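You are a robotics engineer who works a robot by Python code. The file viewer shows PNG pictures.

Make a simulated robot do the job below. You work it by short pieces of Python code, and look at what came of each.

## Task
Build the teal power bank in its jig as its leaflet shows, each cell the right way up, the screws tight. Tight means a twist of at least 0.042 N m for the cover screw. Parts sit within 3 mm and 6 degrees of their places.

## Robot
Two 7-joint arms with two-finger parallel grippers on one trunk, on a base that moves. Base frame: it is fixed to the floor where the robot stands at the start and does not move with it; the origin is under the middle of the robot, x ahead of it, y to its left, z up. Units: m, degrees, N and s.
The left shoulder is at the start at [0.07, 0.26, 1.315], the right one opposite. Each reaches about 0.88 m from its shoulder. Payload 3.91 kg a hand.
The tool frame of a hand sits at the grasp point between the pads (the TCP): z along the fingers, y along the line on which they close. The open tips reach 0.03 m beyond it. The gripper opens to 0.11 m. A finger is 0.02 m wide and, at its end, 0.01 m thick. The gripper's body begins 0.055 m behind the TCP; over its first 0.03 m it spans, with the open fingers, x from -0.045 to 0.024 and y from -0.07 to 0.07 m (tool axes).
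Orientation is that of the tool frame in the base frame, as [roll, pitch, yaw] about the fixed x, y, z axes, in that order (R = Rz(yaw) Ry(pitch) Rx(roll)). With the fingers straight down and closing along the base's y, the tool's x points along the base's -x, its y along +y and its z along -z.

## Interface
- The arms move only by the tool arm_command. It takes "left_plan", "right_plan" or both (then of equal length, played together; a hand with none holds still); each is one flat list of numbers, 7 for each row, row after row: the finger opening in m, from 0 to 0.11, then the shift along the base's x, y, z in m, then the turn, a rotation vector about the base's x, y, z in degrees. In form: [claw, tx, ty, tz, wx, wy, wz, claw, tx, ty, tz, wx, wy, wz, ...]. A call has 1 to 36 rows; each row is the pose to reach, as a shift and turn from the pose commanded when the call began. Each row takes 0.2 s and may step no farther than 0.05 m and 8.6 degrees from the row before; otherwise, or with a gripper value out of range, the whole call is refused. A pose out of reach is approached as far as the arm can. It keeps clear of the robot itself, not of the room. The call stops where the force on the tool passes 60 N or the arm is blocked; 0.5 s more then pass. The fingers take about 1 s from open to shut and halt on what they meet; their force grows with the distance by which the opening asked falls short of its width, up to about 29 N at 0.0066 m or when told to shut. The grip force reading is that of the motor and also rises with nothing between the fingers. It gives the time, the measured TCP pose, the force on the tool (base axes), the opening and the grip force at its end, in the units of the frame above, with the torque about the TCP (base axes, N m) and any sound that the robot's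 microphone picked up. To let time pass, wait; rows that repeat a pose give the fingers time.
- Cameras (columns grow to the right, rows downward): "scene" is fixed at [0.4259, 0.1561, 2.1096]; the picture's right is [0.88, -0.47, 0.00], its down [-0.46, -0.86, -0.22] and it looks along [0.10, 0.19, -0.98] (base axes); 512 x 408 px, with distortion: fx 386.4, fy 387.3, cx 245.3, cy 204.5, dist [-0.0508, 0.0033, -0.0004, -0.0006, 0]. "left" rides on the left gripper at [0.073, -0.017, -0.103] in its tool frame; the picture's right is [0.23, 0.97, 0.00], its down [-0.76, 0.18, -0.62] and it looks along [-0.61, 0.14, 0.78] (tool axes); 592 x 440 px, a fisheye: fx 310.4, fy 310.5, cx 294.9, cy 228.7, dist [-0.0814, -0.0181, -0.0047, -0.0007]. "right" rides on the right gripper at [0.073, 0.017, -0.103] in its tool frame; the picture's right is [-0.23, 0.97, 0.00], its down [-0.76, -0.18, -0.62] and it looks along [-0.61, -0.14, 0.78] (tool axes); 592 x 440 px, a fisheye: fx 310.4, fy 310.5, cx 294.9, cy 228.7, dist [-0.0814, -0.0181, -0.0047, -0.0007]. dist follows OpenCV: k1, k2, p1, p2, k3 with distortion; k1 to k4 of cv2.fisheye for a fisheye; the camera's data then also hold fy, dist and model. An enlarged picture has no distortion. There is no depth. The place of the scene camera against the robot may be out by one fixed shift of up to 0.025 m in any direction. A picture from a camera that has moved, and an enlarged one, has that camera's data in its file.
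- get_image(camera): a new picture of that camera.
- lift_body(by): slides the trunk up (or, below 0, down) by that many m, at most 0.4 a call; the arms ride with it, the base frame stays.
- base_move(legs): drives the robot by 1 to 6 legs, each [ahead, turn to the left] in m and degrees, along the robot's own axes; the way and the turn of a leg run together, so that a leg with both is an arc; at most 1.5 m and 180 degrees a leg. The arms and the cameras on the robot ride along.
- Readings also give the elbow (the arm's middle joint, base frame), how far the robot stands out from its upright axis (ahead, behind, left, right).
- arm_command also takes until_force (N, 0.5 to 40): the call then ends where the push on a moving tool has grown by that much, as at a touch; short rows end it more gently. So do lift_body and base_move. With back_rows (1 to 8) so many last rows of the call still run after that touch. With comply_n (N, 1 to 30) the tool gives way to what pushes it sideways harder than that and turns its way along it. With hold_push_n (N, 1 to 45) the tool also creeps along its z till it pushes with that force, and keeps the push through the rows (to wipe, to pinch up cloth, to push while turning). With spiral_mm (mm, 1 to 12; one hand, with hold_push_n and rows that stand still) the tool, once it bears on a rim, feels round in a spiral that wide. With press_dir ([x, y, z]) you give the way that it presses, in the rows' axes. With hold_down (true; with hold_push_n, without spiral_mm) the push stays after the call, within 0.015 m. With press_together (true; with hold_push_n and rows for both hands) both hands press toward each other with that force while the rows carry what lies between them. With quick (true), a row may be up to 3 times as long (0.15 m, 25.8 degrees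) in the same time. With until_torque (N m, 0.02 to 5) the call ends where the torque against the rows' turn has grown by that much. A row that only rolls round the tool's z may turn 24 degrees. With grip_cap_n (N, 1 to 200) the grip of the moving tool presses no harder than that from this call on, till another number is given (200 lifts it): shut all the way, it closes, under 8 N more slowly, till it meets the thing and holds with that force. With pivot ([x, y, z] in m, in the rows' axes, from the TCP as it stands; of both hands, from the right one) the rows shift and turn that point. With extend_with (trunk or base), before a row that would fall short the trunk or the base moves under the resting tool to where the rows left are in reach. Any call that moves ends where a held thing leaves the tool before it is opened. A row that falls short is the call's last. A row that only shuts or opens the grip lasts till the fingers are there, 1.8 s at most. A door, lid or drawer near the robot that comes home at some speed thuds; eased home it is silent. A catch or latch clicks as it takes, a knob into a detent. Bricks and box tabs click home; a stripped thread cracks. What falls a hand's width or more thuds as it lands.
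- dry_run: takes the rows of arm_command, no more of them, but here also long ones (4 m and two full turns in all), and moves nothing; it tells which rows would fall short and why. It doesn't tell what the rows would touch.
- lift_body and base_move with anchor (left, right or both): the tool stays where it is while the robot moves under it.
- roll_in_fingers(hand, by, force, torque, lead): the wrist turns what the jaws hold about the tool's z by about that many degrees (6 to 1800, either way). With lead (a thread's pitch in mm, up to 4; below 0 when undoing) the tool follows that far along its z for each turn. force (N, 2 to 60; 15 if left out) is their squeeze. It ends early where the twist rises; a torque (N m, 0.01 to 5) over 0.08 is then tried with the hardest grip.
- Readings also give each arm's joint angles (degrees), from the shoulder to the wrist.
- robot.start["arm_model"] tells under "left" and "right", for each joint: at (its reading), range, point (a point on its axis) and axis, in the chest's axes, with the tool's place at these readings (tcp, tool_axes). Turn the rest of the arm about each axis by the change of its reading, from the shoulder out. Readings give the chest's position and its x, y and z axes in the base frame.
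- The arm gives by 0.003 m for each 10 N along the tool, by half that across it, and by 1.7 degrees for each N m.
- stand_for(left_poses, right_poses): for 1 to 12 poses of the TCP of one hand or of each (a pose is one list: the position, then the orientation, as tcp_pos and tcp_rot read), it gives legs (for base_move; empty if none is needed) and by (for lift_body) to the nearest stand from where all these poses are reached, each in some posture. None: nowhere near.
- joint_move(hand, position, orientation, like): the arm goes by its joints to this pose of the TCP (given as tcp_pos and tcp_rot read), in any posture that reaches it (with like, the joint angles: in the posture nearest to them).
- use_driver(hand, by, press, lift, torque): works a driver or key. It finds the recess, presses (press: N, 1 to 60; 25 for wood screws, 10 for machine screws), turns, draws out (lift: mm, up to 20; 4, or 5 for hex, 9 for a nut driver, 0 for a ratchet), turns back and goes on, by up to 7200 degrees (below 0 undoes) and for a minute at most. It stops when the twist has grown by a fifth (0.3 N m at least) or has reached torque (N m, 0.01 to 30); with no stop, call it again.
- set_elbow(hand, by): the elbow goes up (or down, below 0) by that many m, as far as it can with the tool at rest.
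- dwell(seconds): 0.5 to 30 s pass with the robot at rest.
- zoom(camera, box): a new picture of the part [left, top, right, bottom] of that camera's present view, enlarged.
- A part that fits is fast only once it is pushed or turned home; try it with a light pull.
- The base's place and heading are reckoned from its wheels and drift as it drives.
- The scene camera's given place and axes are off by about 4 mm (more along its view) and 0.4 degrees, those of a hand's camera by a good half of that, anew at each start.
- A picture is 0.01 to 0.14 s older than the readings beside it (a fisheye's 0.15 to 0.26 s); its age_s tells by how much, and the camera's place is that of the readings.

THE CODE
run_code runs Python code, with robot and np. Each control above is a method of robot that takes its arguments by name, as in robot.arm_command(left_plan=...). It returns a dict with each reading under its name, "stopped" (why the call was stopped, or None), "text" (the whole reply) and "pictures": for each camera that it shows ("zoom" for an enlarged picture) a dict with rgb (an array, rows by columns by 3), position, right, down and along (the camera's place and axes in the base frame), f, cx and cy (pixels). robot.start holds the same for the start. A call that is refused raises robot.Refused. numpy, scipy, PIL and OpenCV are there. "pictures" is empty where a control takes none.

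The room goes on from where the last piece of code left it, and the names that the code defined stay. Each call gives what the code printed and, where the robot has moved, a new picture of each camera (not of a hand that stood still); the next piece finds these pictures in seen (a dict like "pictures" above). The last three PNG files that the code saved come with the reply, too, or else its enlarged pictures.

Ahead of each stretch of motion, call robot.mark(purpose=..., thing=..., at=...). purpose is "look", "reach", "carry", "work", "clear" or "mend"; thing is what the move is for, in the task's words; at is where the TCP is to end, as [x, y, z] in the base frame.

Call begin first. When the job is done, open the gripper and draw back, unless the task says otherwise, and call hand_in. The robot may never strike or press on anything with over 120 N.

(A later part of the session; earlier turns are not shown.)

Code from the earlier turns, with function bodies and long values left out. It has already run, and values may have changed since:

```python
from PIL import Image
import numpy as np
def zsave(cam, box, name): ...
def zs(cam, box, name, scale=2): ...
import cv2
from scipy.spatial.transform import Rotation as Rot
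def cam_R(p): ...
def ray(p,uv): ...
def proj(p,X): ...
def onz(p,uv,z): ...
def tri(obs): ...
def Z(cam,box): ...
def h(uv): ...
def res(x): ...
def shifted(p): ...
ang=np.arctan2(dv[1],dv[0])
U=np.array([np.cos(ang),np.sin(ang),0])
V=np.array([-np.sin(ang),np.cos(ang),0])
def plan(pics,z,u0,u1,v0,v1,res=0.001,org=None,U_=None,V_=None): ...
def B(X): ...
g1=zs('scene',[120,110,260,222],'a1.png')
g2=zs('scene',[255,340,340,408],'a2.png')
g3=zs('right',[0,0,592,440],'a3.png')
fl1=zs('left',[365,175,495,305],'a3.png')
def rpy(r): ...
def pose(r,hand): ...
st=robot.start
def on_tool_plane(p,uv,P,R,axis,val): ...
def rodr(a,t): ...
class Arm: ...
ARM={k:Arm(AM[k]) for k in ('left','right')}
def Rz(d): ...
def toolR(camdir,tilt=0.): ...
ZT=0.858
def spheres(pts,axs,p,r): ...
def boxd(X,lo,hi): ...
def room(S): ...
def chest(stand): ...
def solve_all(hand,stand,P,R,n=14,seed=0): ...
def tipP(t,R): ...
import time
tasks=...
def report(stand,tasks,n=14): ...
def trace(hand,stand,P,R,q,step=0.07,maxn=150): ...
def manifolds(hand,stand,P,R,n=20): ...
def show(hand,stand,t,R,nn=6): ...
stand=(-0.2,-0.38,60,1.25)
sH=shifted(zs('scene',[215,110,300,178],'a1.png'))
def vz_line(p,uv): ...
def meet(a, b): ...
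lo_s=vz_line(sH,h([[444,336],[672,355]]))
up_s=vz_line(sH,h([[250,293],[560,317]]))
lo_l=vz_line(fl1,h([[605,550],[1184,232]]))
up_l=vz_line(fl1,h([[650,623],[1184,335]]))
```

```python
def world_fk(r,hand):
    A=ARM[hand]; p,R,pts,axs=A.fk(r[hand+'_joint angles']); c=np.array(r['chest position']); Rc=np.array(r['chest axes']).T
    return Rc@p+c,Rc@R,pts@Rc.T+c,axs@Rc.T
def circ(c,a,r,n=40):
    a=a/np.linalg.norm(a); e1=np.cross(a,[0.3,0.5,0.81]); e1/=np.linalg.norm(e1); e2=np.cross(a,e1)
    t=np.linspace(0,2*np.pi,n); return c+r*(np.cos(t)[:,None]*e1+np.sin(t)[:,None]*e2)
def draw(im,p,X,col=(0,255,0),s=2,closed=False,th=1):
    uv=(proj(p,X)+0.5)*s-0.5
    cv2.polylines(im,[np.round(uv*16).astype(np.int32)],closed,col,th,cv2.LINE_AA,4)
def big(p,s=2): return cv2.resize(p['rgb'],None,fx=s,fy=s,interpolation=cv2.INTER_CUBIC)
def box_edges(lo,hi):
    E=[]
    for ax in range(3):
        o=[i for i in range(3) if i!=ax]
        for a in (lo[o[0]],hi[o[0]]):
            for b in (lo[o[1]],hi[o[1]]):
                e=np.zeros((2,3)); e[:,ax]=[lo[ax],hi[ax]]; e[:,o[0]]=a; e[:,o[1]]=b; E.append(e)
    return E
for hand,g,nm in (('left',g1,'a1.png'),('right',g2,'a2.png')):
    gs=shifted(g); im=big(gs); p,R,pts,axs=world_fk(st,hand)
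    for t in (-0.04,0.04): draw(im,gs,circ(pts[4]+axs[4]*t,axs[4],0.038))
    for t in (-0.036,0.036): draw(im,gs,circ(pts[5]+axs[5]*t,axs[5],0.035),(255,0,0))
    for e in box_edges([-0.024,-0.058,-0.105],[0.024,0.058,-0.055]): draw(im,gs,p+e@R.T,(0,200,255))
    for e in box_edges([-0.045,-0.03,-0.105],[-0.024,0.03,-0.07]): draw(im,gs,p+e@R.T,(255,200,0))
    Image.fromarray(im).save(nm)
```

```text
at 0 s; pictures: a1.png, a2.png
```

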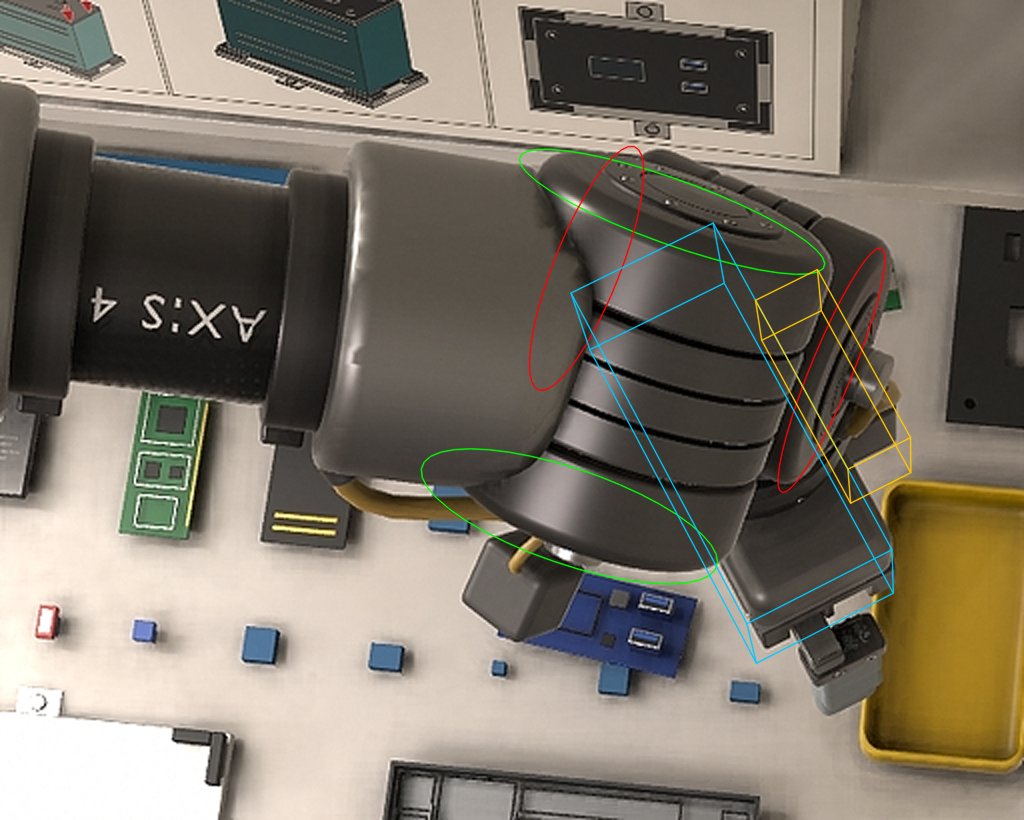

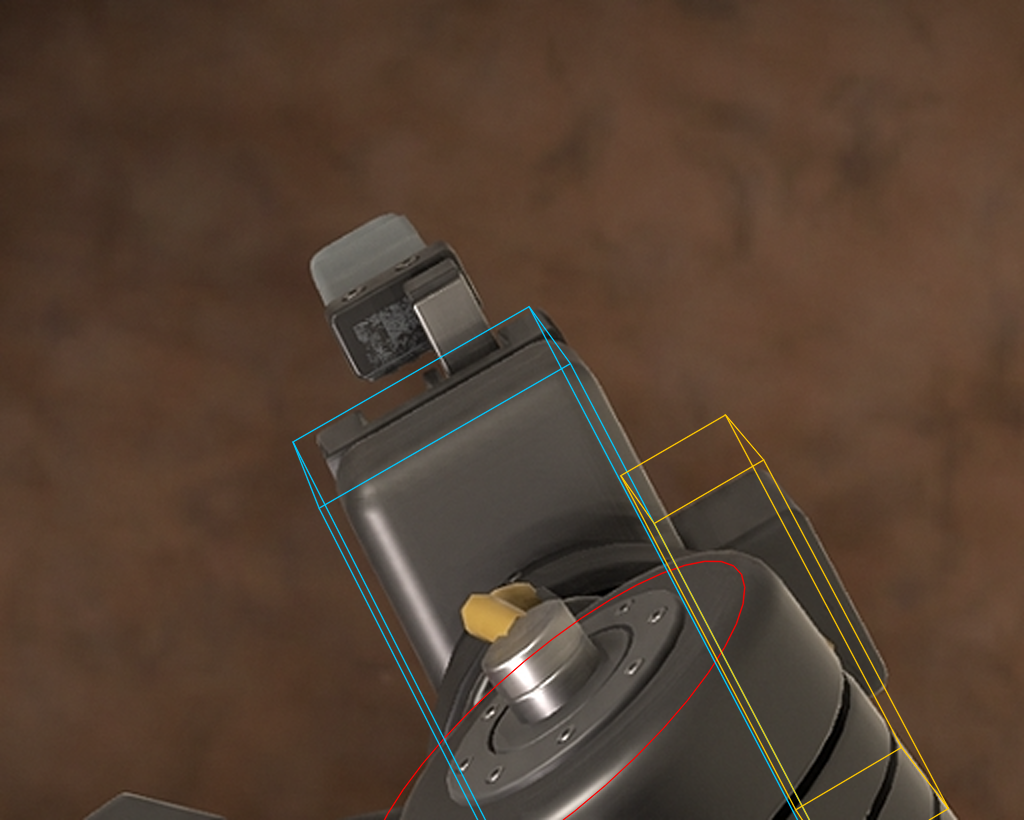

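```python
_t=np.linspace(0,2*np.pi,12,endpoint=False); _c,_s=np.cos(_t)[:,None],np.sin(_t)[:,None]
def ring(c,a,r):
    e1=np.cross(a,[0.3,0.5,0.81]); e1/=np.linalg.norm(e1); e2=np.cross(a,e1); return c+r*(_c*e1+_s*e2)
def corners(lo,hi): return np.array([[x,y,z] for x in (lo[0],hi[0]) for y in (lo[1],0.5*(lo[1]+hi[1]),hi[1]) for z in (lo[2],hi[2])])
GB=np.vstack([corners([-0.024,-0.062,-0.105],[0.024,0.062,-0.055]),corners([-0.045,-0.025,-0.105],[-0.024,0.025,-0.075]),corners([0.06,-0.033,-0.135],[0.098,0.033,-0.095])])
def spheres(pts,axs,p,r):
    S=[np.c_[pts[1]+(pts[3]-pts[1])*np.linspace(0,1,9)[:,None],np.full(9,0.058)],
       np.c_[pts[3]+(pts[4]-pts[3])*np.linspace(0.2,0.9,8)[:,None],np.full(8,0.041)]]
    X=np.vstack([ring(pts[4]+axs[4]*t,axs[4],0.038) for t in (-0.04,0,0.04)]+[ring(pts[5]+axs[5]*t,axs[5],0.036) for t in (-0.037,0,0.037)]+[ring(p-r[:,2]*t,r[:,2],0.036) for t in (0.115,0.15)]+[p+GB@r.T])
    S.append(np.c_[X,np.zeros(len(X))]); return np.vstack(S)
def room(S):
    X=S[:,:3]; r=S[:,3]
    leaf=np.where(X[:,2]>1.12,(0.23+(X[:,2]-1.12)*0.35-X[:,1])*0.94,1.)
    d={'wall':0.425-X[:,0],'back':0.385-X[:,1],'bench':boxd(X,[-2,-0.075,0],[0.43,0.39,ZT]),'shelf':boxd(X,[-2,0.228,1.106],[0.43,0.39,1.12]),'leaf':leaf}
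    return {k:float((v-r).min()) for k,v in d.items()}
tasks['red']=('left',[0,0.215,0.872],toolR(0,52))
tasks['holder']=('left',[0.17,0.29,0.878],toolR(0,58))
def summ(hand,stand,t,R):
    best=None
    for mm in manifolds(hand,stand,tipP(t,R),R,10):
        ok=[m for m in mm if m[2]>0.012 and m[1]>5]
        if not ok: continue
        b=max(ok,key=lambda a:min(a[1]/500,a[2]))
        if best is None or len(ok)>best[0]: best=(len(ok),len(mm),b)
    return best
t0=time.time()
for s3 in [(-0.2,-0.38,60),(-0.12,-0.38,60),(-0.15,-0.38,75)]:
  for z in (1.05,1.15,1.25):
    print(s3,z)
    for k in ('holder','red'):
        b=summ(tasks[k][0],s3+(z,),tasks[k][1],tasks[k][2])
        print('   ',k,None if b is None else (b[0],b[1],b[2][0].round(0).tolist(),round(b[2][2],3),b[2][3],b[2][4].round(2).tolist()))
print(time.time()-t0)
```

```text
(-0.2, -0.38, 60) 1.05
    holder (35, 66, [87.0, 20.0, -86.0, 63.0, -35.0, 12.0, -102.0], 0.028, 'shelf', [-0.29, 0.18, 1.03])
    red (17, 42, [64.0, 37.0, -43.0, 103.0, -71.0, -9.0, -100.0], 0.017, 'shelf', [-0.43, 0.17, 0.93])
(-0.2, -0.38, 60) 1.15
    holder (30, 58, [61.0, 5.0, -23.0, 45.0, -62.0, -20.0, -154.0], 0.033, 'back', [-0.24, 0.12, 0.99])
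    red (16, 47, [55.0, 39.0, -51.0, 99.0, -56.0, -10.0, -111.0], 0.021, 'shelf', [-0.45, 0.15, 0.99])
(-0.2, -0.38, 60) 1.25
    holder (19, 29, [54.0, -6.0, 19.0, 27.0, -50.0, -43.0, 156.0], 0.033, 'back', [-0.2, 0.07, 1.05])
    red (15, 52, [33.0, 20.0, -15.0, 85.0, -73.0, -26.0, -142.0], 0.022, 'shelf', [-0.39, 0.06, 0.97])
(-0.12, -0.38, 60) 1.05
    holder (21, 51, [85.0, 32.0, -83.0, 78.0, -37.0, 9.0, -102.0], 0.027, 'shelf', [-0.3, 0.19, 1.03])
    red (21, 43, [67.0, 54.0, -53.0, 112.0, -60.0, 0.0, -97.0], 0.017, 'shelf', [-0.45, 0.16, 0.97])
(-0.12, -0.38, 60) 1.15
    holder (30, 61, [55.0, 18.0, -27.0, 64.0, -66.0, -15.0, -141.0], 0.028, 'back', [-0.24, 0.13, 0.96])
    red (21, 46, [42.0, 44.0, -30.0, 106.0, -68.0, -9.0, -115.0], 0.021, 'shelf', [-0.42, 0.12, 0.96])
(-0.12, -0.38, 60) 1.25
    holder (18, 54, [49.0, 14.0, -26.0, 52.0, -59.0, -11.0, -158.0], 0.03, 'shelf', [-0.23, 0.11, 1.03])
    red (12, 51, [40.0, 47.0, -48.0, 98.0, -47.0, -5.0, -126.0], 0.016, 'shelf', [-0.44, 0.11, 1.05])
(-0.15, -0.38, 75) 1.05
    holder (35, 54, [97.0, -1.0, -120.0, 50.0, -4.0, 31.0, -79.0], 0.027, 'shelf', [-0.26, 0.11, 1.08])
    red (18, 43, [68.0, 21.0, -45.0, 89.0, -75.0, -6.0, -112.0], 0.018, 'shelf', [-0.41, 0.12, 0.94])
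(-0.15, -0.38, 75) 1.15
    holder (23, 41, [88.0, -6.0, -136.0, 39.0, 14.0, 31.0, -69.0], 0.021, 'shelf', [-0.23, 0.1, 1.11])
    red (23, 46, [61.0, 24.0, -54.0, 86.0, -62.0, -6.0, -122.0], 0.021, 'shelf', [-0.43, 0.1, 0.99])
(-0.15, -0.38, 75) 1.25
    holder None
    red (15, 53, [42.0, 11.0, -25.0, 71.0, -74.0, -22.0, -151.0], 0.021, 'shelf', [-0.37, 0.03, 0.99])
3.048065662384033
at 0 s; pictures: none, as the robot has not moved
```

```python
tasks['red']=('left',[-0.012,0.215,0.874],toolR(0,60))
tasks['holder']=('left',[0.17,0.29,0.88],toolR(0,65))
tasks['holderUp']=('left',[0.17,0.29,0.905],toolR(0,65))
t0=time.time()
for s3 in [(-0.2,-0.38,60),(-0.15,-0.38,68),(-0.15,-0.38,75),(-0.1,-0.38,80),(-0.08,-0.38,90)]:
  for z in (1.1,1.2):
    print(s3,z)
    for k in ('holderUp','red'):
        b=summ(tasks[k][0],s3+(z,),tasks[k][1],tasks[k][2])
        print('   ',k,None if b is None else (b[0],b[1],b[2][0].round(0).tolist(),round(b[2][2],3),b[2][3],b[2][4].round(2).tolist()))
print(time.time()-t0)
for k in ('holderUp','red'):
    print(k); show('left',(-0.15,-0.38,68,1.12),tasks[k][1],tasks[k][2],8)
```

```text
(-0.2, -0.38, 60) 1.1
    holderUp (38, 63, [64.0, 10.0, -29.0, 55.0, -61.0, -12.0, -141.0], 0.031, 'back', [-0.26, 0.14, 0.96])
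    red (20, 49, [55.0, 44.0, -48.0, 105.0, -51.0, -6.0, -109.0], 0.03, 'bench', [-0.48, 0.15, 0.95])
(-0.2, -0.38, 60) 1.2
    holderUp (24, 54, [58.0, 8.0, -29.0, 45.0, -54.0, -7.0, -155.0], 0.03, 'shelf', [-0.26, 0.12, 1.02])
    red (26, 53, [38.0, 37.0, -37.0, 96.0, -52.0, -8.0, -128.0], 0.03, 'bench', [-0.47, 0.1, 0.97])
(-0.15, -0.38, 68) 1.1
    holderUp (42, 63, [64.0, 2.0, -21.0, 47.0, -67.0, -17.0, -152.0], 0.033, 'back', [-0.23, 0.11, 0.96])
    red (34, 48, [57.0, 39.0, -50.0, 101.0, -54.0, -1.0, -114.0], 0.03, 'bench', [-0.47, 0.12, 0.95])
(-0.15, -0.38, 68) 1.2
    holderUp (16, 52, [61.0, 3.0, -33.0, 38.0, -57.0, -3.0, -159.0], 0.026, 'shelf', [-0.24, 0.1, 1.04])
    red (38, 51, [41.0, 31.0, -36.0, 91.0, -59.0, -6.0, -133.0], 0.03, 'bench', [-0.44, 0.07, 0.97])
(-0.15, -0.38, 75) 1.1
    holderUp (45, 56, [75.0, -8.0, -33.0, 24.0, -62.0, -3.0, -159.0], 0.025, 'shelf', [-0.22, 0.09, 1.03])
    red (37, 48, [97.0, 31.0, -120.0, 96.0, -3.0, 11.0, -93.0], 0.03, 'bench', [-0.46, 0.12, 1.13])
(-0.15, -0.38, 75) 1.2
    holderUp (21, 41, [80.0, -5.0, -135.0, 33.0, 22.0, 31.0, -70.0], 0.023, 'shelf', [-0.23, 0.09, 1.12])
    red (47, 52, [46.0, 21.0, -38.0, 81.0, -63.0, -6.0, -139.0], 0.03, 'bench', [-0.43, 0.05, 0.97])
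(-0.1, -0.38, 80) 1.1
    holderUp (39, 55, [91.0, 1.0, -118.0, 52.0, 3.0, 31.0, -83.0], 0.025, 'shelf', [-0.26, 0.1, 1.09])
    red (38, 48, [61.0, 27.0, -51.0, 89.0, -60.0, 4.0, -122.0], 0.03, 'bench', [-0.44, 0.07, 0.95])
(-0.1, -0.38, 80) 1.2
    holderUp (22, 43, [81.0, -6.0, -134.0, 35.0, 22.0, 34.0, -73.0], 0.026, 'shelf', [-0.22, 0.08, 1.12])
    red (46, 51, [48.0, 20.0, -38.0, 78.0, -66.0, -2.0, -142.0], 0.03, 'bench', [-0.41, 0.03, 0.97])
(-0.08, -0.38, 90) 1.1
    holderUp (15, 27, [86.0, -16.0, -115.0, 27.0, -1.0, 47.0, -87.0], 0.033, 'back', [-0.21, 0.04, 1.06])
    red (43, 48, [64.0, 13.0, -48.0, 74.0, -69.0, 5.0, -134.0], 0.03, 'bench', [-0.4, 0.03, 0.95])
(-0.08, -0.38, 90) 1.2
    holderUp None
    red (47, 52, [58.0, 13.0, -56.0, 66.0, -60.0, 8.0, -144.0], 0.03, 'bench', [-0.4, 0.02, 1.02])
2.479753255844116
holderUp
  branch 61
     [  99.    6. -147.   60.   29.   16.  -61.] mrg 0 clr -0.011 shelf [-0.25  0.14  1.15]
     [  94.   12. -127.   62.   11.   20.  -77.] mrg 20 clr -0.004 shelf [-0.27  0.15  1.13]
     [  87.   15. -105.   62.  -10.   20.  -95.] mrg 38 clr 0.008 shelf [-0.29  0.15  1.09]
     [  79.   16.  -85.   60.  -27.   17. -110.] mrg 39 clr 0.022 shelf [-0.29  0.15  1.05]
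     [  72.   12.  -61.   56.  -45.    9. -127.] mrg 35 clr 0.017 shelf [-0.28  0.14  1.02]
     [  66.    7.  -40.   51.  -58.   -2. -142.] mrg 26 clr 0.022 shelf [-0.26  0.12  0.99]
     [  62.    0.  -16.   45.  -67.  -19. -157.] mrg 15 clr 0.033 back [-0.23  0.1   0.97]
     [  60.   -7.    8.   42.  -72.  -39. -171.] mrg 1 clr 0.033 back [-0.2   0.08  0.96]
  branch 7
     [ 60. -16.  35.  43. -70. -63. 171.] mrg 1 clr 0.033 back [-0.16  0.06  0.96]
     [ 60. -17.  38.  44. -69. -65. 169.] mrg 3 clr 0.033 back [-0.15  0.05  0.96]
     [ 60. -18.  40.  44. -69. -67. 167.] mrg 5 clr 0.033 back [-0.15  0.05  0.96]
     [ 60. -19.  42.  45. -68. -69. 165.] mrg 4 clr 0.033 back [-0.14  0.05  0.96]
     [ 60. -20.  45.  46. -67. -71. 163.] mrg 3 clr 0.032 bench [-0.14  0.04  0.96]
     [ 60. -21.  47.  46. -66. -73. 161.] mrg 2 clr 0.031 bench [-0.14  0.04  0.96]
     [ 61. -22.  49.  47. -64. -75. 159.] mrg 1 clr 0.031 bench [-0.13  0.04  0.96]
  branch 10
     [ 93. -23. 120.  42.  72. -42.   0.] mrg 0 clr -0.020 shelf [-0.12  0.07  1.12]
     [ 93. -22. 122.  42.  72. -40.  -1.] mrg 1 clr -0.020 shelf [-0.12  0.07  1.13]
     [ 94. -22. 125.  42.  71. -38.  -3.] mrg 1 clr -0.020 shelf [-0.12  0.07  1.13]
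     [ 95. -21. 128.  42.  71. -36.  -4.] mrg 2 clr -0.020 shelf [-0.12  0.08  1.13]
     [ 96. -20. 134.  43.  70. -31.  -7.] mrg 3 clr -0.019 shelf [-0.13  0.08  1.13]
     [ 96. -19. 137.  43.  70. -29.  -9.] mrg 4 clr -0.018 shelf [-0.13  0.08  1.14]
     [ 97. -18. 139.  44.  70. -27. -10.] mrg 5 clr -0.018 shelf [-0.14  0.08  1.14]
     [ 97. -17. 145.  44.  68. -23. -13.] mrg 2 clr -0.019 shelf [-0.14  0.09  1.14]
red
  branch 49
     [ 107.   32. -147.  102.   19.    6.  -87.] mrg 0 clr 0.005 shelf [-0.42  0.15  1.19]
     [ 100.   39. -131.  102.    5.    7.  -93.] mrg 16 clr 0.012 shelf [-0.45  0.15  1.16]
     [  90.   44. -111.  102.  -10.    6.  -99.] mrg 36 clr 0.025 shelf [-0.48  0.14  1.11]
     [  78.   45.  -91.  102.  -24.    5. -105.] mrg 42 clr 0.030 bench [-0.49  0.14  1.06]
     [  66.   44.  -71.  101.  -38.    3. -110.] mrg 43 clr 0.030 bench [-0.49  0.12  1.01]
     [  55.   39.  -51.  100.  -52.   -1. -116.] mrg 32 clr 0.030 bench [-0.47  0.11  0.96]
     [  47.   32.  -32.   98.  -67.   -7. -122.] mrg 17 clr -0.001 bench [-0.44  0.09  0.92]
     [  43.   22.  -14.   95.  -83.  -15. -127.] mrg 1 clr -0.036 bench [-0.39  0.08  0.88]
at 0 s; pictures: none, as the robot has not moved
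```

```python
STAND=(-0.16,-0.385,68,1.17)
tR={'base':([0.30,0.127,0.86],toolR(-90)),'baseJ':([0,0,0.865],toolR(180)),'cellfar':([0.29,0.03,0.90],toolR(180)),'cellnear':([0.135,-0.03,0.90],toolR(180)),
    'hand':([-0.05,-0.03,1.05],toolR(175,90)),'shell':([0.15,0.13,0.91],toolR(180)),'shellup':([0.0,0.0,1.02],toolR(180))}
for k,(t,R) in tR.items():
    print(k); show('right',STAND,t,R,5)
```

```text
base
  branch 20
     [ 109.   10. -147.   71.  -43.   34.  133.] mrg 0 clr 0.053 shelf [ 0.29 -0.1   1.27]
     [ 106.   13. -138.   68.  -53.   30.  127.] mrg 9 clr 0.053 shelf [ 0.3  -0.1   1.25]
     [ 102.   15. -126.   65.  -65.   24.  119.] mrg 19 clr 0.052 wall [ 0.31 -0.11  1.23]
     [  97.   17. -113.   60.  -75.   16.  112.] mrg 9 clr 0.045 wall [ 0.32 -0.11  1.2 ]
     [  92.   17. -100.   56.  -83.    7.  107.] mrg 1 clr 0.043 wall [ 0.32 -0.11  1.18]
  branch 19
     [  92.  -23.  100.   56.   83.    7. -146.] mrg 0 clr 0.054 shelf [ 0.13 -0.04  1.18]
     [  96.  -22.  111.   59.   77.   14. -150.] mrg 1 clr 0.055 shelf [ 0.14 -0.04  1.2 ]
     [ 101.  -21.  124.   64.   67.   22. -156.] mrg 2 clr 0.058 shelf [ 0.14 -0.04  1.22]
     [ 105.  -19.  134.   67.   59.   27. -162.] mrg 4 clr 0.060 shelf [ 0.15 -0.05  1.24]
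     [ 109.  -16.  145.   70.   47.   33. -170.] mrg 2 clr 0.063 wall [ 0.16 -0.05  1.26]
baseJ
  branch 25
     [ 129.  -20. -146.  112.  -15.   15.  -80.] mrg 1 clr 0.092 bench [ 0.08 -0.1   1.37]
     [ 122.  -12. -135.  111.  -33.   13.  -84.] mrg 11 clr 0.092 bench [ 0.13 -0.08  1.34]
     [ 113.   -6. -123.  110.  -50.   11.  -89.] mrg 17 clr 0.092 bench [ 0.18 -0.07  1.3 ]
     [ 104.   -1. -110.  109.  -66.    7.  -93.] mrg 18 clr 0.092 bench [ 0.21 -0.06  1.25]
     [ 94.   1. -97. 107. -82.   2. -96.] mrg 2 clr 0.092 bench [ 0.23 -0.06  1.19]
cellfar
  branch 18
     [ 121.   21. -145.   99.  -44.   22. -129.] mrg 2 clr 0.029 wall [ 0.34 -0.17  1.34]
     [ 117.   25. -136.   98.  -54.   20. -133.] mrg 11 clr 0.007 wall [ 0.36 -0.17  1.31]
     [ 112.   29. -125.   97.  -64.   17. -136.] mrg 20 clr -0.010 wall [ 0.38 -0.18  1.28]
     [ 107.   31. -115.   96.  -73.   13. -139.] mrg 11 clr -0.022 wall [ 0.39 -0.18  1.26]
     [  99.   33. -101.   93.  -84.    8. -142.] mrg 0 clr -0.031 wall [ 0.4  -0.18  1.22]
  branch 3
     [119. -23. 141.  99.  49.  21. -94.] mrg 0 clr 0.090 wall [ 0.11 -0.07  1.32]
     [120. -22. 143.  99.  46.  22. -95.] mrg 1 clr 0.090 wall [ 0.11 -0.07  1.33]
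     [121. -21. 145.  99.  43.  22. -96.] mrg 2 clr 0.090 wall [ 0.12 -0.08  1.34]
cellnear
  branch 21
     [ 128.    5. -145.  122.  -30.   12.  -98.] mrg 2 clr 0.127 bench [ 0.24 -0.13  1.39]
     [ 123.   12. -134.  121.  -44.   11. -100.] mrg 13 clr 0.087 wall [ 0.28 -0.13  1.35]
     [ 115.   17. -122.  121.  -58.    9. -102.] mrg 23 clr 0.054 wall [ 0.31 -0.13  1.31]
     [ 107.   20. -109.  120.  -70.    8. -104.] mrg 14 clr 0.031 wall [ 0.34 -0.13  1.27]
     [  99.   22.  -97.  120.  -83.    5. -105.] mrg 1 clr 0.020 wall [ 0.35 -0.13  1.22]
hand
  branch 53
     [ 105.   25. -145.  121.   45.   22. -101.] mrg 2 clr -0.005 wall [ 0.37 -0.15  1.23]
     [  87.   38. -112.  122.   12.   24. -106.] mrg 22 clr -0.054 wall [ 0.42 -0.21  1.14]
     [  64.   39.  -76.  122.  -17.   24. -110.] mrg 22 clr -0.047 wall [ 0.41 -0.24  1.04]
     [  44.   29.  -41.  121.  -49.   22. -115.] mrg 23 clr 0.012 wall [ 0.36 -0.24  0.94]
     [  34.    9.  -11.  119.  -84.   17. -119.] mrg 0 clr 0.084 bench [ 0.24 -0.22  0.88]
shell
  branch 20
     [ 119.   -3. -146.   83.  -35.   35. -113.] mrg 1 clr 0.051 shelf [ 0.2  -0.09  1.33]
     [ 116.    0. -137.   81.  -46.   32. -119.] mrg 10 clr 0.049 shelf [ 0.22 -0.09  1.31]
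     [ 111.    3. -127.   78.  -59.   27. -126.] mrg 20 clr 0.048 shelf [ 0.24 -0.08  1.29]
     [ 106.    6. -115.   75.  -71.   21. -133.] mrg 13 clr 0.047 shelf [ 0.26 -0.08  1.26]
     [ 100.    7. -103.   72.  -82.   13. -138.] mrg 2 clr 0.047 shelf [ 0.26 -0.08  1.23]
shellup
  branch 28
     [ 152.  -17. -146.  113.   -3.   35.  -76.] mrg 1 clr 0.166 shelf [ 0.06 -0.2   1.47]
     [ 146.  -10. -135.  112.  -22.   35.  -81.] mrg 12 clr 0.166 shelf [ 0.11 -0.18  1.46]
     [ 137.   -3. -121.  111.  -42.   32.  -87.] mrg 20 clr 0.166 shelf [ 0.17 -0.15  1.43]
     [ 126.    1. -106.  110.  -63.   29.  -91.] mrg 21 clr 0.164 wall [ 0.2  -0.12  1.39]
     [115.   2. -91. 108. -82.  23. -95.] mrg 2 clr 0.145 wall [ 0.22 -0.09  1.33]
at 0 s; pictures: none, as the robot has not moved
```

```python
tL={'park':([-0.2,0.0,1.02],toolR(0)),'green':([0,0.13,0.862],toolR(0)),'jig':([0,0,0.865],toolR(0)),'hand':([-0.075,-0.03,1.05],toolR(-5,90)),
    'blue':([-0.345,0.115,0.865],toolR(0)),'disp':([0.007,0.30,0.865],toolR(90,45)),'dispJ':([-0.02,0,0.94],toolR(90,45)),'cover':([-0.166,0.28,0.868],toolR(90,45)),'coverJ':([0,0,0.95],toolR(0,45)),'screw':([-0.2,-0.03,0.87],toolR(0))}
for k,(t,R) in tL.items():
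    print(k); show('left',STAND,t,R,5)
```

```text
park
  branch 24
     [ 156.   10. -147.  142.  -23.   21.  -48.] mrg 0 clr 0.166 shelf [-0.36 -0.04  1.5 ]
     [ 150.   18. -135.  142.  -36.   22.  -46.] mrg 2 clr 0.166 shelf [-0.39  0.    1.48]
     [ 141.   25. -120.  143.  -51.   23.  -44.] mrg 1 clr 0.166 shelf [-0.41  0.05  1.43]
     [ 130.   29. -104.  143.  -65.   25.  -42.] mrg 1 clr 0.165 leaf [-0.42  0.09  1.39]
     [119.  30. -88. 144. -78.  27. -41.] mrg 0 clr 0.120 leaf [-0.41  0.12  1.34]
green
  branch 23
     [ 118.   -9. -146.   91.  -28.   26.  -57.] mrg 1 clr 0.051 shelf [-0.18  0.06  1.32]
     [ 113.   -4. -136.   90.  -42.   23.  -63.] mrg 11 clr 0.053 shelf [-0.2   0.09  1.3 ]
     [ 107.    1. -123.   88.  -58.   18.  -71.] mrg 24 clr 0.056 shelf [-0.22  0.11  1.26]
     [ 100.    3. -111.   85.  -70.   12.  -76.] mrg 14 clr 0.058 shelf [-0.23  0.12  1.23]
     [ 92.   5. -97.  82. -84.   3. -81.] mrg 0 clr 0.057 leaf [-0.23  0.13  1.18]
jig
  branch 25
     [ 129.  -21. -146.  111.  -15.   16.  -35.] mrg 1 clr 0.092 bench [-0.13 -0.02  1.37]
     [ 122.  -13. -135.  110.  -32.   14.  -40.] mrg 10 clr 0.092 bench [-0.15  0.03  1.34]
     [ 113.   -7. -123.  109.  -50.   11.  -45.] mrg 16 clr 0.092 bench [-0.18  0.07  1.3 ]
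     [ 104.   -3. -110.  108.  -66.    7.  -49.] mrg 18 clr 0.092 bench [-0.19  0.1   1.25]
     [ 94.  -0. -97. 106. -82.   2. -52.] mrg 2 clr 0.074 leaf [-0.2   0.11  1.19]
hand
blue
  branch 16
     [-48. 147.  11. 130. -30.   0. -86.] mrg 0 clr 0.072 leaf [-0.46  0.09  1.36]
     [-50. 142.  18. 130. -38.   0. -86.] mrg 5 clr 0.072 leaf [-0.49  0.09  1.34]
     [-53. 135.  28. 130. -49.  -0. -86.] mrg 12 clr 0.072 leaf [-0.52  0.1   1.32]
     [-58. 130.  39. 130. -58.  -0. -87.] mrg 8 clr 0.072 leaf [-0.54  0.1   1.29]
     [-65. 126.  51. 130. -66.  -1. -87.] mrg 1 clr 0.071 leaf [-0.56  0.1   1.26]
  branch 17
     [ 125.   47. -147.  130.  -53.   -0.  -86.] mrg 0 clr 0.072 leaf [-0.53  0.1   1.3 ]
     [ 119.   52. -136.  130.  -62.   -0.  -87.] mrg 11 clr 0.072 leaf [-0.55  0.1   1.27]
     [ 112.   55. -124.  130.  -70.   -1.  -87.] mrg 14 clr 0.071 leaf [-0.56  0.1   1.24]
     [ 104.   57. -112.  130.  -77.   -1.  -87.] mrg 7 clr 0.071 leaf [-0.57  0.1   1.21]
     [  96.   59. -100.  130.  -84.   -1.  -87.] mrg 0 clr 0.071 leaf [-0.58  0.1   1.19]
  branch 15
     [104. -23. 112. 130.  69.  -1. -83.] mrg 0 clr 0.071 leaf [-0.13  0.06  1.25]
     [109. -20. 119. 130.  62.  -0. -83.] mrg 3 clr 0.071 leaf [-0.15  0.06  1.27]
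     [115. -16. 129. 130.  51.  -0. -84.] mrg 7 clr 0.071 leaf [-0.17  0.06  1.31]
     [119. -13. 136. 130.  43.   0. -84.] mrg 10 clr 0.071 leaf [-0.19  0.07  1.33]
     [124.  -7. 145. 130.  32.   0. -84.] mrg 2 clr 0.072 leaf [-0.23  0.07  1.36]
disp
  branch 20
     [ 106.  -12. -145.   80.  -55.  -15.   27.] mrg 2 clr 0.049 bench [-0.15  0.07  1.25]
     [ 103.   -8. -135.   78.  -62.  -21.   21.] mrg 12 clr 0.049 bench [-0.17  0.09  1.23]
     [  97.   -3. -122.   76.  -70.  -29.   14.] mrg 14 clr 0.049 bench [-0.19  0.11  1.2 ]
     [  91.    1. -109.   74.  -77.  -38.    7.] mrg 7 clr 0.049 bench [-0.21  0.12  1.17]
     [ 84.   3. -96.  71. -83. -48.   1.] mrg 1 clr 0.037 shelf [-0.22  0.12  1.13]
  branch 53
     [  55.    1.  -71.   74.   75.  -96. -171.] mrg 1 clr 0.043 bench [-0.24  0.06  0.96]
     [  52.    6.  -64.   83.   37.  -96. -139.] mrg 19 clr 0.030 bench [-0.27  0.07  0.95]
     [  49.    7.  -52.   85.   -4.  -96. -109.] mrg 19 clr 0.021 bench [-0.28  0.06  0.94]
     [ 50.   4. -41.  81. -45. -96. -79.] mrg 19 clr 0.028 bench [-0.26  0.06  0.94]
     [ 55.  -1. -37.  72. -83. -96. -45.] mrg 1 clr 0.031 shelf [-0.23  0.07  0.97]
dispJ
cover
  branch 13
     [ 111.    9. -145.  112.  -58.  -37.   32.] mrg 2 clr 0.052 shelf [-0.28  0.13  1.28]
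     [ 108.   14. -138.  111.  -64.  -39.   30.] mrg 9 clr 0.052 shelf [-0.31  0.14  1.26]
     [ 104.   18. -130.  111.  -71.  -41.   27.] mrg 13 clr 0.052 shelf [-0.33  0.15  1.24]
     [ 100.   21. -122.  110.  -77.  -43.   25.] mrg 7 clr 0.045 leaf [-0.34  0.15  1.21]
     [  95.   24. -114.  109.  -84.  -46.   23.] mrg 0 clr 0.034 leaf [-0.36  0.16  1.19]
  branch 55
     [  63.   32.  -95.  109.   83. -108. -156.] mrg 1 clr 0.049 bench [-0.42  0.12  1.01]
     [  46.   32.  -66.  113.   46. -102. -143.] mrg 13 clr 0.027 bench [-0.44  0.07  0.94]
     [  32.   24.  -38.  114.    3. -101. -126.] mrg 14 clr -0.030 bench [-0.43  0.02  0.89]
     [  27.   12.  -16.  113.  -38. -102. -108.] mrg 13 clr -0.062 bench [-0.37 -0.01  0.85]
     [  29.   -5.    8.  109.  -82. -108.  -92.] mrg 2 clr -0.061 bench [-0.27 -0.04  0.86]
coverJ
  branch 35
     [ 124.   12. -145.  136.    5.  -29.  -64.] mrg 2 clr 0.134 bench [-0.31  0.1   1.36]
     [ 114.   22. -126.  136.  -17.  -29.  -62.] mrg 8 clr 0.090 leaf [-0.36  0.13  1.3 ]
     [  99.   28. -104.  137.  -40.  -28.  -61.] mrg 7 clr 0.045 leaf [-0.39  0.15  1.22]
     [ 84.  29. -83. 137. -59. -27. -59.] mrg 7 clr 0.017 shelf [-0.39  0.16  1.14]
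     [ 69.  24. -60. 137. -82. -26. -58.] mrg 2 clr 0.044 shelf [-0.37  0.14  1.06]
screw
at 0 s; pictures: none, as the robot has not moved
```

```python
def interp_pose(P0,R0,P1,R1,n):
    rv=Rot.from_matrix(R1@R0.T).as_rotvec()
    return [(P0+(P1-P0)*t,Rot.from_rotvec(rv*t).as_matrix()@R0) for t in np.linspace(0,1,n+1)[1:]]
def evalq(hand,stand,q):
    A=ARM[hand]; c,Rc=chest(stand); p,r,pts,axs=A.fk(q); pts=pts@Rc.T+c; axs=axs@Rc.T
    d=room(spheres(pts,axs,Rc@p+c,Rc@r)); k=min(d,key=d.get); return A.margin(q),d[k],k,pts[3]
def follow(hand,stand,q,keys,n=3):
    A=ARM[hand]; c,Rc=chest(stand); out=[(np.array(q),)+evalq(hand,stand,q)]
    for (t0_,R0),(t1,R1) in zip(keys[:-1],keys[1:]):
        for P,R in interp_pose(tipP(t0_,R0),R0,tipP(t1,R1),R1,n):
            q,e=A.ik(Rc.T@(P-c),Rc.T@R,q,15)
            if e>1e-3: return None
            out.append((q,)+evalq(hand,stand,q))
    return out
def score_group(hand,stand,keys,ns=8):
    best=(-1,None)
    for mm in manifolds(hand,stand,tipP(*keys[0]),keys[0][1],ns):
        for m in mm[2::5]:
            if m[1]<3 or m[2]<0.005: continue
            o=follow(hand,stand,m[0],keys)
            if o is None: continue
            s=min(min(a[1]/400,a[2]) for a in o)
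            if s>best[0]: best=(s,o)
    return best
def T(u,v,z,cd,tl=0): return ([u,v,z],toolR(cd,tl))
G={
'base':[('right',[T(.30,.127,.86,cd),T(.30,.127,.96,cd),T(0,0,.96,cd+d),T(0,0,.865,cd+d)]) for cd,d in ((-90,-90),(-90,90))],
'cellR':[('right',[T(.29,.03,.9,180),T(.29,.03,.98,180),T(-.02,-.0,1.06,175,90),T(.135,-.03,.98,180),T(.135,-.03,.9,180),T(0,0,1.0,180),T(0,0,.92,180)])],
'cellL':[('left',[T(-.045,0,1.06,-5,90),T(0,0,1.0,0),T(0,0,.92,0)])],
'green':[('left',[T(0,.13,.862,0),T(0,.13,.96,0),T(0,0,.96,0),T(0,0,.865,0)])],
'holder':[('left',[T(.17,.29,.88,0,65),T(.17,.29,.905,0,65),T(.0,.27,.905,0,65),T(-.02,.12,.91,0,65),T(-.02,0,.98,0,65),T(-.02,0,.885,0,65)])],
'red':[('left',[T(-.012,.215,.874,0,60),T(-.012,.215,.89,0,60),T(-.012,.12,.89,0,60),T(-.012,0,.96,0,60),T(-.012,0,.935,0,60)])],
'blue':[('left',[T(-.345,.115,.862,0),T(-.345,.115,.96,0),T(0,0,.96,0),T(0,0,.94,0)])],
'disp':[(hd,[T(.007,.30,.865,90,45),T(.007,.30,.89,90,45),T(0,.1,.9,90,45),T(-.02,0,.96,90,45),T(-.02,0,.94,90,45)]) for hd in ('left','right')],
'shell':[('right',[T(.15,.13,.91,180),T(.15,.11,1.01,180),T(0,0,1.01,180),T(0,0,.92,180)])],
'cover':[(hd,[T(-.166,.28,.868,90,45),T(-.166,.28,.89,90,45),T(-.13,.1,.93,90,45),T(0,0,.97,0,45),T(0,0,.95,0,45)]) for hd in ('left','right')],
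'screw':[(hd,[T(-.2,-.03,.87,cd),T(-.16,.01,.97,cd),T(-.05,-.02,.96,cd),T(.05,.02,.95,cd)]) for hd,cd in (('left',0),('right',180))],
}
def scan(s3,zs_=(1.12,1.2,1.3,1.4),names=None):
    print(s3)
    for k in (names or G):
        for hand,keys in G[k]:
            print('  %-7s %-5s'%(k,hand),' '.join('%6.0f'%(1000*score_group(hand,s3+(z,),keys)[0]) for z in zs_))
t0=time.time(); scan((-0.16,-0.385,68)); print(time.time()-t0)
```

```text
(-0.16, -0.385, 68)
  base    right  -1000  -1000  -1000  -1000
  base    right     36     41     38     38
  cellR   right    -70    -69    -62    -44
  cellL   left   -1000      5     22     37
  green   left      38     38     38     38
  holder  left   -1000      9  -1000  -1000
  red     left       3     14     24     20
  blue    left      15     21     37     42
  disp    left   -1000  -1000  -1000  -1000
  disp    right      2      0     30     18
  shell   right     36     43     42     44
  cover   left   -1000  -1000  -1000     26
  cover   right  -1000  -1000  -1000  -1000
  screw   left   -1000  -1000     24     31
  screw   right  -1000  -1000  -1000  -1000
12.69540786743164
at 0 s; pictures: none, as the robot has not moved
```

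```python
G['base']=G['base'][1:]
G['cellR']=[('right',[T(.29,.03,.9,180),T(.29,.03,.98,180),T(-.02,.02,1.06,175,90)]),('right',[T(.135,-.03,.9,180),T(.135,-.03,.98,180),T(-.02,.02,1.06,175,90)]),('right',[T(.29,-.03,.9,180),T(.29,-.03,.98,180),T(0,0,1.0,180),T(0,0,.92,180)])]
G['cellL']=[('left',[T(-.045,0.02,1.06,-5,90),T(0,0,1.0,0),T(0,0,.92,0)])]
t0=time.time()
for s3 in [(-0.22,-0.385,68),(-0.22,-0.385,58),(-0.28,-0.385,55)]:
    scan(s3)
print(time.time()-t0)
```

```text
(-0.22, -0.385, 68)
  base    right     22     37     34  -1000
  cellR   right    -20    -20     -3     12
  cellR   right    -15     -8     -3     13
  cellR   right     16     14     13     16
  cellL   left      19     28     25     25
  green   left      32     29     23     15
  holder  left      15  -1000  -1000  -1000
  red     left      21     29     25     22
  blue    left      33     32     29     26
  disp    left   -1000  -1000  -1000      1
  disp    right  -1000      2     23     30
  shell   right     37     44     43     45
  cover   left      13      0      1     30
  cover   right  -1000  -1000  -1000  -1000
  screw   left      11     18     13     11
  screw   right      8      0  -1000      0
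(-0.22, -0.385, 58)
  base    right  -1000  -1000  -1000  -1000
  cellR   right     11     13     26     31
  cellR   right      9     16     18     39
  cellR   right     39     36     32     33
  cellL   left   -1000      6     22     44
  green   left      38     38     38     38
  holder  left   -1000      5     -6  -1000
  red     left      -4     11     23     18
  blue    left      11     12     24     44
  disp    left   -1000  -1000  -1000  -1000
  disp    right     15     16     15  -1000
  shell   right     31     35     30  -1000
  cover   left   -1000  -1000  -1000     16
  cover   right  -1000  -1000  -1000  -1000
  screw   left   -1000  -1000     22     40
  screw   right  -1000  -1000  -1000  -1000
(-0.28, -0.385, 55)
  base    right  -1000  -1000  -1000  -1000
  cellR   right      2     11     14     10
  cellR   right     41     44     44     46
  cellR   right     21     31     26     15
  cellL   left   -1000     -1     13     36
  green   left      37     38     38     37
  holder  left     -10     10  -1000  -1000
  red     left      13     26     26     18
  blue    left      14     14     26     44
  disp    left   -1000  -1000  -1000  -1000
  disp    right     19     24      5  -1000
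  shell   right      0     15  -1000  -1000
  cover   left      10      0      0     17
  cover   right  -1000  -1000  -1000  -1000
  screw   left   -1000     15     32     26
  screw   right  -1000  -1000  -1000  -1000
43.25703001022339
at 0 s; pictures: none, as the robot has not moved
```

```python
HD0=-np.degrees(ang)
def stand_of(r):
    c=B(r['chest position']); ax=np.array(r['chest axes'])[0]
    return (c[0],c[1],np.degrees(np.arctan2(ax@V,ax@U)),c[2])
s0=stand_of(st); print(s0)
SF=(-0.205,-0.388,65,1.314)
print('leg foot',B(onz(g3,h([[800,168],[755,105],[630,540]]),0.0)))
park=T(-0.19,0.05,1.02,0,0)
qs=np.array(st['left_joint angles'])
for mm in manifolds('left',SF,tipP(*park),park[1],30):
    print('branch')
    for m in mm[::4]:
        q=m[0]; A=ARM['left']
        path=[qs+(q-qs)*t for t in np.linspace(0,1,21)]
        P=np.array([A.fk(a)[0] for a in path]); line=P[0]+(P[-1]-P[0])*np.linspace(0,1,21)[:,None]
        d=P[-1]-P[0]; tt=np.clip((P-P[0])@d/(d@d),0,1); dev=np.linalg.norm(P-P[0]-tt[:,None]*d,axis=1).max()
        ev=[evalq('left',s0,a) for a in path]; w=min(ev,key=lambda e:e[1])
        print(q.round(0),'dev %.2f sink %.2f clr %.3f %s'%(dev,min(P[0,2],P[-1,2])-P[:,2].min(),w[1],w[2]),m[4].round(2))
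```

```text
(np.float64(-0.464034181433771), np.float64(-0.5387021555761821), np.float64(33.285906032077996), np.float64(1.3142))
leg foot [[-0.7026 -0.0314  0.    ]
 [-0.7342 -0.2074  0.    ]
 [ 0.4681  0.0111  0.    ]]
branch
[ 125.   10. -145.  130.  -33.    2.  -51.] dev 0.21 sink 0.04 clr 0.036 leaf [-0.32  0.1   1.51]
[ 120.   15. -136.  130.  -44.    2.  -52.] dev 0.21 sink 0.04 clr 0.038 leaf [-0.34  0.12  1.48]
[ 115.   20. -126.  130.  -55.    2.  -52.] dev 0.22 sink 0.04 clr 0.041 leaf [-0.36  0.14  1.45]
[ 108.   23. -116.  130.  -65.    2.  -52.] dev 0.22 sink 0.04 clr 0.043 leaf [-0.38  0.15  1.41]
[ 102.   26. -106.  129.  -75.    1.  -53.] dev 0.23 sink 0.05 clr 0.046 leaf [-0.39  0.16  1.38]
at 0 s; pictures: none, as the robot has not moved
```

```python
def jpath(hand,stand,q0,q1,n=21):
    A=ARM[hand]; path=[np.array(q0)+(np.array(q1)-q0)*t for t in np.linspace(0,1,n)]
    P=np.array([A.fk(a)[0] for a in path]); d=P[-1]-P[0]; tt=np.clip((P-P[0])@d/(d@d+1e-12),0,1); dev=np.linalg.norm(P-P[0]-tt[:,None]*d,axis=1).max()
    ev=[evalq(hand,stand,a) for a in path]; w=min(ev,key=lambda e:e[1])
    return dev,min(P[0,2],P[-1,2])-P[:,2].min(),w[1],w[2],P,ev
qE=np.array([115,20,-126,130,-55,2,-52.])
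o=jpath('left',s0,qs,qE)
for P_,e in zip(o[4],o[5]): print(P_.round(2),round(e[1],3),e[2],e[3].round(2))
res=[]
for (u,v,z) in [(-0.19,0.05,1.02),(-0.22,-0.02,0.98),(-0.15,0.0,0.98),(-0.25,0.02,0.96),(-0.15,0.05,0.97)]:
  for tl in (0,20,40):
    pk=T(u,v,z,0,tl)
    for mm in manifolds('left',SF,tipP(*pk),pk[1],14):
        for m in mm[1::5]:
            if m[1]<4: continue
            o=jpath('left',s0,qs,m[0],11); res.append((o[2],o[0],o[1],(u,v,z,tl),m[0].round(0),m[2]))
res.sort(key=lambda a:-a[0])
for a in res[:12]: print(a)
```

```text
[ 0.51  0.4  -0.12] 0.126 leaf [-0.49  0.03  1.52]
[ 0.49  0.46 -0.11] 0.096 leaf [-0.54  0.03  1.53]
[ 0.46  0.5  -0.11] 0.073 leaf [-0.6   0.03  1.52]
[ 0.44  0.54 -0.12] 0.056 leaf [-0.64  0.03  1.5 ]
[ 0.41  0.55 -0.14] 0.045 leaf [-0.68  0.03  1.48]
[ 0.39  0.56 -0.17] 0.041 leaf [-0.71  0.03  1.44]
[ 0.38  0.55 -0.21] 0.043 shelf [-0.73  0.04  1.4 ]
[ 0.38  0.52 -0.24] 0.051 shelf [-0.74  0.04  1.36]
[ 0.38  0.48 -0.26] 0.06 leaf [-0.74  0.05  1.32]
[ 0.39  0.44 -0.28] 0.075 shelf [-0.72  0.05  1.29]
[ 0.4   0.39 -0.3 ] 0.097 shelf [-0.69  0.06  1.26]
[ 0.41  0.34 -0.3 ] 0.123 shelf [-0.66  0.07  1.24]
[ 0.41  0.28 -0.3 ] 0.118 leaf [-0.62  0.08  1.22]
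[ 0.41  0.23 -0.3 ] 0.113 leaf [-0.57  0.08  1.22]
[ 0.41  0.19 -0.29] 0.113 leaf [-0.53  0.09  1.23]
[ 0.4   0.16 -0.29] 0.121 leaf [-0.48  0.09  1.25]
[ 0.39  0.14 -0.28] 0.137 leaf [-0.44  0.08  1.28]
[ 0.39  0.13 -0.28] 0.161 leaf [-0.4   0.07  1.32]
[ 0.39  0.13 -0.28] 0.192 leaf [-0.37  0.05  1.36]
[ 0.39  0.15 -0.27] 0.231 leaf [-0.34  0.02  1.4 ]
[ 0.4   0.17 -0.26] 0.252 bench [-0.32 -0.01  1.45]
(0.052068943397377554, np.float64(0.22826161522454838), np.float64(0.03385098595940128), (-0.19, 0.05, 1.02, 20), array([ 86.,  43., -88., 138., -74., -12., -62.]), 0.07174935285067424)
(0.04775919099483372, np.float64(0.22556331344197733), np.float64(0.03256709167477173), (-0.19, 0.05, 1.02, 20), array([  96.,   43., -103.,  138.,  -63.,  -13.,  -63.]), 0.08515475524460744)
(0.0465659003295085, np.float64(0.2277611542671511), np.float64(0.04534244797175574), (-0.19, 0.05, 1.02, 0), array([ 102.,   26., -106.,  129.,  -75.,    1.,  -53.]), 0.093495748375865)
(0.045783392780609444, np.float64(0.2400196207490142), np.float64(0.02874704600682304), (-0.25, 0.02, 0.96, 0), array([  98.,   29., -118.,  138.,  -69.,  -13.,  -50.]), 0.07864220891560875)
(0.04468814224848308, np.float64(0.24831171178202815), np.float64(0.039385940988560575), (-0.15, 0.0, 0.98, 20), array([ 81.,  31., -93., 139., -75., -23., -51.]), 0.0534676223774368)
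(0.043797375565049444, np.float64(0.2196402766259878), np.float64(0.042187508659988104), (-0.19, 0.05, 1.02, 0), array([ 110.,   23., -119.,  130.,  -62.,    2.,  -52.]), 0.11600439684633884)
(0.04342601785442272, np.float64(0.22100128896933977), np.float64(0.03137550597193817), (-0.19, 0.05, 1.02, 20), array([ 105.,   40., -116.,  138.,  -52.,  -14.,  -64.]), 0.10169591633644026)
(0.041129876565906484, np.float64(0.2356863187007156), np.float64(0.027811831994630276), (-0.25, 0.02, 0.96, 0), array([ 105.,   24., -130.,  138.,  -56.,  -14.,  -51.]), 0.09941676017617063)
(0.04060542611627073, np.float64(0.24062922594234773), np.float64(0.033674856991554036), (-0.15, 0.0, 0.98, 20), array([  90.,   30., -106.,  139.,  -63.,  -24.,  -52.]), 0.06523552846573896)
(0.04011226479068171, np.float64(0.21399001851450103), np.float64(0.037437641695365786), (-0.19, 0.05, 1.02, 0), array([ 118.,   18., -131.,  130.,  -49.,    2.,  -52.]), 0.11600440039445531)
(0.03952668223922853, np.float64(0.20757131197565243), np.float64(0.03754241877604597), (-0.19, 0.05, 1.02, 0), array([ 124.,   11., -143.,  130.,  -36.,    2.,  -51.]), 0.11600439308278113)
(0.03931597604811734, np.float64(0.21599191626579484), np.float64(0.034024572831026445), (-0.19, 0.05, 1.02, 20), array([ 113.,   36., -130.,  138.,  -41.,  -14.,  -65.]), 0.11600010867527935)
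at 0 s; pictures: none, as the robot has not moved
```

```python
from scipy.optimize import minimize
park=T(-0.19,0.04,1.02,0,0)
c_,Rc_=chest(SF); qE,e=ARM['left'].ik(Rc_.T@(tipP(*park)-c_),Rc_.T@park[1],qE); print(qE,e,evalq('left',SF,qE))
def cost(q):
    a=jpath('left',s0,qs,q,7); b=jpath('left',s0,q,qE,7)
    P=np.vstack([a[4],b[4]]); L=np.linalg.norm(np.diff(P,axis=0),axis=1).sum()
    pen=max(0,0.11-min(a[2],b[2]))*20+max(0,max(a[0],b[0])-0.10)*10+max(0,max(a[1],b[1])-0.02)*20+max(0,0.3-P[:,0].min())*10+max(0,6-ARM['left'].margin(q))*0.1
    return L+pen+0.002*(np.abs(q-qs).max()+np.abs(q-qE).max())+0.0005*(np.abs(q-qs).sum()+np.abs(q-qE).sum())
x0=qs+(qE-qs)*0.4; x0[3]=135
so=minimize(cost,x0,method='Powell',options=dict(maxfev=1500,xtol=1e-2,ftol=1e-3)); qV=so.x; print(qV.round(1),so.fun)
for a,b in ((qs,qV),(qV,qE)):
    o=jpath('left',s0,a,b,9); print(o[:4]); print(o[4].round(2))
print(ARM['left'].fk(qV)[1])
```

```text
[ 114.6625   19.0774 -125.6556  131.256   -54.8916    1.1639  -49.8825] 7.898802512736867e-08 (12.74400189399799, 0.12600400998500488, 'shelf', array([-0.3579,  0.1355,  1.4504]))
[-17.8 109.7  24.8 131.2 -52.6  19.  109.4] 1.3005340411328108
(np.float64(0.025507231487277963), np.float64(0.0), 0.12542456165169935, 'leaf')
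[[ 0.51  0.4  -0.12]
 [ 0.5   0.41 -0.12]
 [ 0.48  0.41 -0.12]
 [ 0.47  0.41 -0.12]
 [ 0.46  0.41 -0.12]
 [ 0.44  0.41 -0.12]
 [ 0.43  0.4  -0.13]
 [ 0.42  0.39 -0.13]
 [ 0.41  0.37 -0.13]]
(np.float64(0.08058204880210466), np.float64(0.0031530460328090815), 0.11314247555518017, 'leaf')
[[ 0.41  0.37 -0.13]
 [ 0.39  0.39 -0.16]
 [ 0.39  0.36 -0.2 ]
 [ 0.4   0.29 -0.22]
 [ 0.39  0.2  -0.23]
 [ 0.38  0.13 -0.24]
 [ 0.36  0.1  -0.25]
 [ 0.36  0.11 -0.27]
 [ 0.39  0.17 -0.26]]
[[-0.709   0.6581  0.2534]
 [ 0.5491  0.7407 -0.3872]
 [-0.4425 -0.1354 -0.8865]]
at 0 s; pictures: none, as the robot has not moved
```

```python
LOG=[]
S=dict(robot.start)
def upd(r,tag=''):
    global S
    for k,v in r.items():
        if k not in ('pictures','text'): S[k]=v
    LOG.append((tag,{k:v for k,v in r.items() if k!='pictures'}))
    return r
def to_rpy(R): return Rot.from_matrix(R).as_euler('xyz',degrees=True).tolist()
def q2world(hand,q,r=None):
    r=r or S; p,R,_,_=ARM[hand].fk(q); c=np.array(r['chest position']); Rc=np.array(r['chest axes']).T
    u,_,vt=np.linalg.svd(Rc); Rc=u@vt
    return Rc@p+c,Rc@R
pV,RV=q2world('left',qV); pE,RE=q2world('left',qE)
robot.mark(purpose='reach',thing='green board (left arm into its working posture)',at=pE.tolist())
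r=upd(robot.joint_move(hand='left',position=pV.tolist(),orientation=to_rpy(RV),like=qV.tolist())); print(r['text'])
if np.abs(np.array(S['left_joint angles'])-qV).max()<12 and not r['stopped']:
    r=upd(robot.joint_move(hand='left',position=pE.tolist(),orientation=to_rpy(RE),like=qE.tolist())); print(r['text'])
print(pE,to_rpy(RE))
```

```text
time: 1.9
left_tcp_pos: [0.4065, 0.3743, 1.1833]
left_tcp_rot: [-171.5, 26.3, 142.1]
left_ft_force: [0.1, 0.9, 0.3]
left_moment: [0.02, -0.01, -0.03]
left_width: 0.1101
left_grip_force: 0.0
left_joint angles: [-17.4, 109.8, 24.2, 131.3, -52.3, 18.8, 109.2]
left_elbow: [0.1374, 0.6143, 1.4427]
right_tcp_pos: [0.4448, -0.1035, 1.1895]
right_tcp_rot: [-180.0, 0.0, -179.9]
right_ft_force: [-0.1, 0.2, 0.3]
right_moment: [-0.01, -0.01, 0.0]
right_width: 0.1101
right_grip_force: 0.0
right_joint angles: [121.0, 16.3, -103.6, 115.2, -72.9, 24.9, -170.8]
right_elbow: [0.392, -0.3381, 1.4993]
trunk travel left (down, up): [-0.825, 0.115]
robot x, y, heading: [0.0027, 0.001, 0.0]
stands out: [0.491, 0.284, 0.693, 0.402]
chest position: [-0.0004, 0.0003, 1.3139]
chest axes: [[1.0, -0.0001, -0.0001], [0.0001, 1.0, -0.0001], [0.0001, 0.0001, 1.0]]
time: 6.8
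left_tcp_pos: [0.3931, 0.1683, 1.0516]
left_tcp_rot: [179.9, 0.0, -65.0]
left_ft_force: [0.1, 0.2, -0.7]
left_moment: [0.01, 0.02, 0.04]
left_width: 0.1101
left_grip_force: 0.1
left_joint angles: [112.6, 20.5, -122.3, 131.4, -58.4, 1.2, -49.9]
left_elbow: [0.4099, 0.37, 1.4376]
right_tcp_pos: [0.4448, -0.1034, 1.1896]
right_tcp_rot: [-180.0, 0.0, -179.9]
right_ft_force: [1.1, -0.3, 0.1]
right_moment: [-0.01, -0.01, -0.01]
right_width: 0.1101
right_grip_force: 0.0
right_joint angles: [121.2, 16.2, -103.7, 115.2, -72.8, 25.0, -170.8]
right_elbow: [0.392, -0.3381, 1.4993]
trunk travel left (down, up): [-0.825, 0.115]
robot x, y, heading: [0.0027, 0.001, 0.0]
stands out: [0.491, 0.284, 0.446, 0.402]
chest position: [-0.0003, 0.0015, 1.3138]
chest axes: [[1.0, 0.0, -0.0001], [0.0, 1.0, -0.0002], [0.0001, 0.0002, 1.0]]
[0.3938 0.1676 1.0501] [179.98718573795972, -0.0003643763087663946, -65.00000579843197]
at 7 s; pictures: scene, left
```

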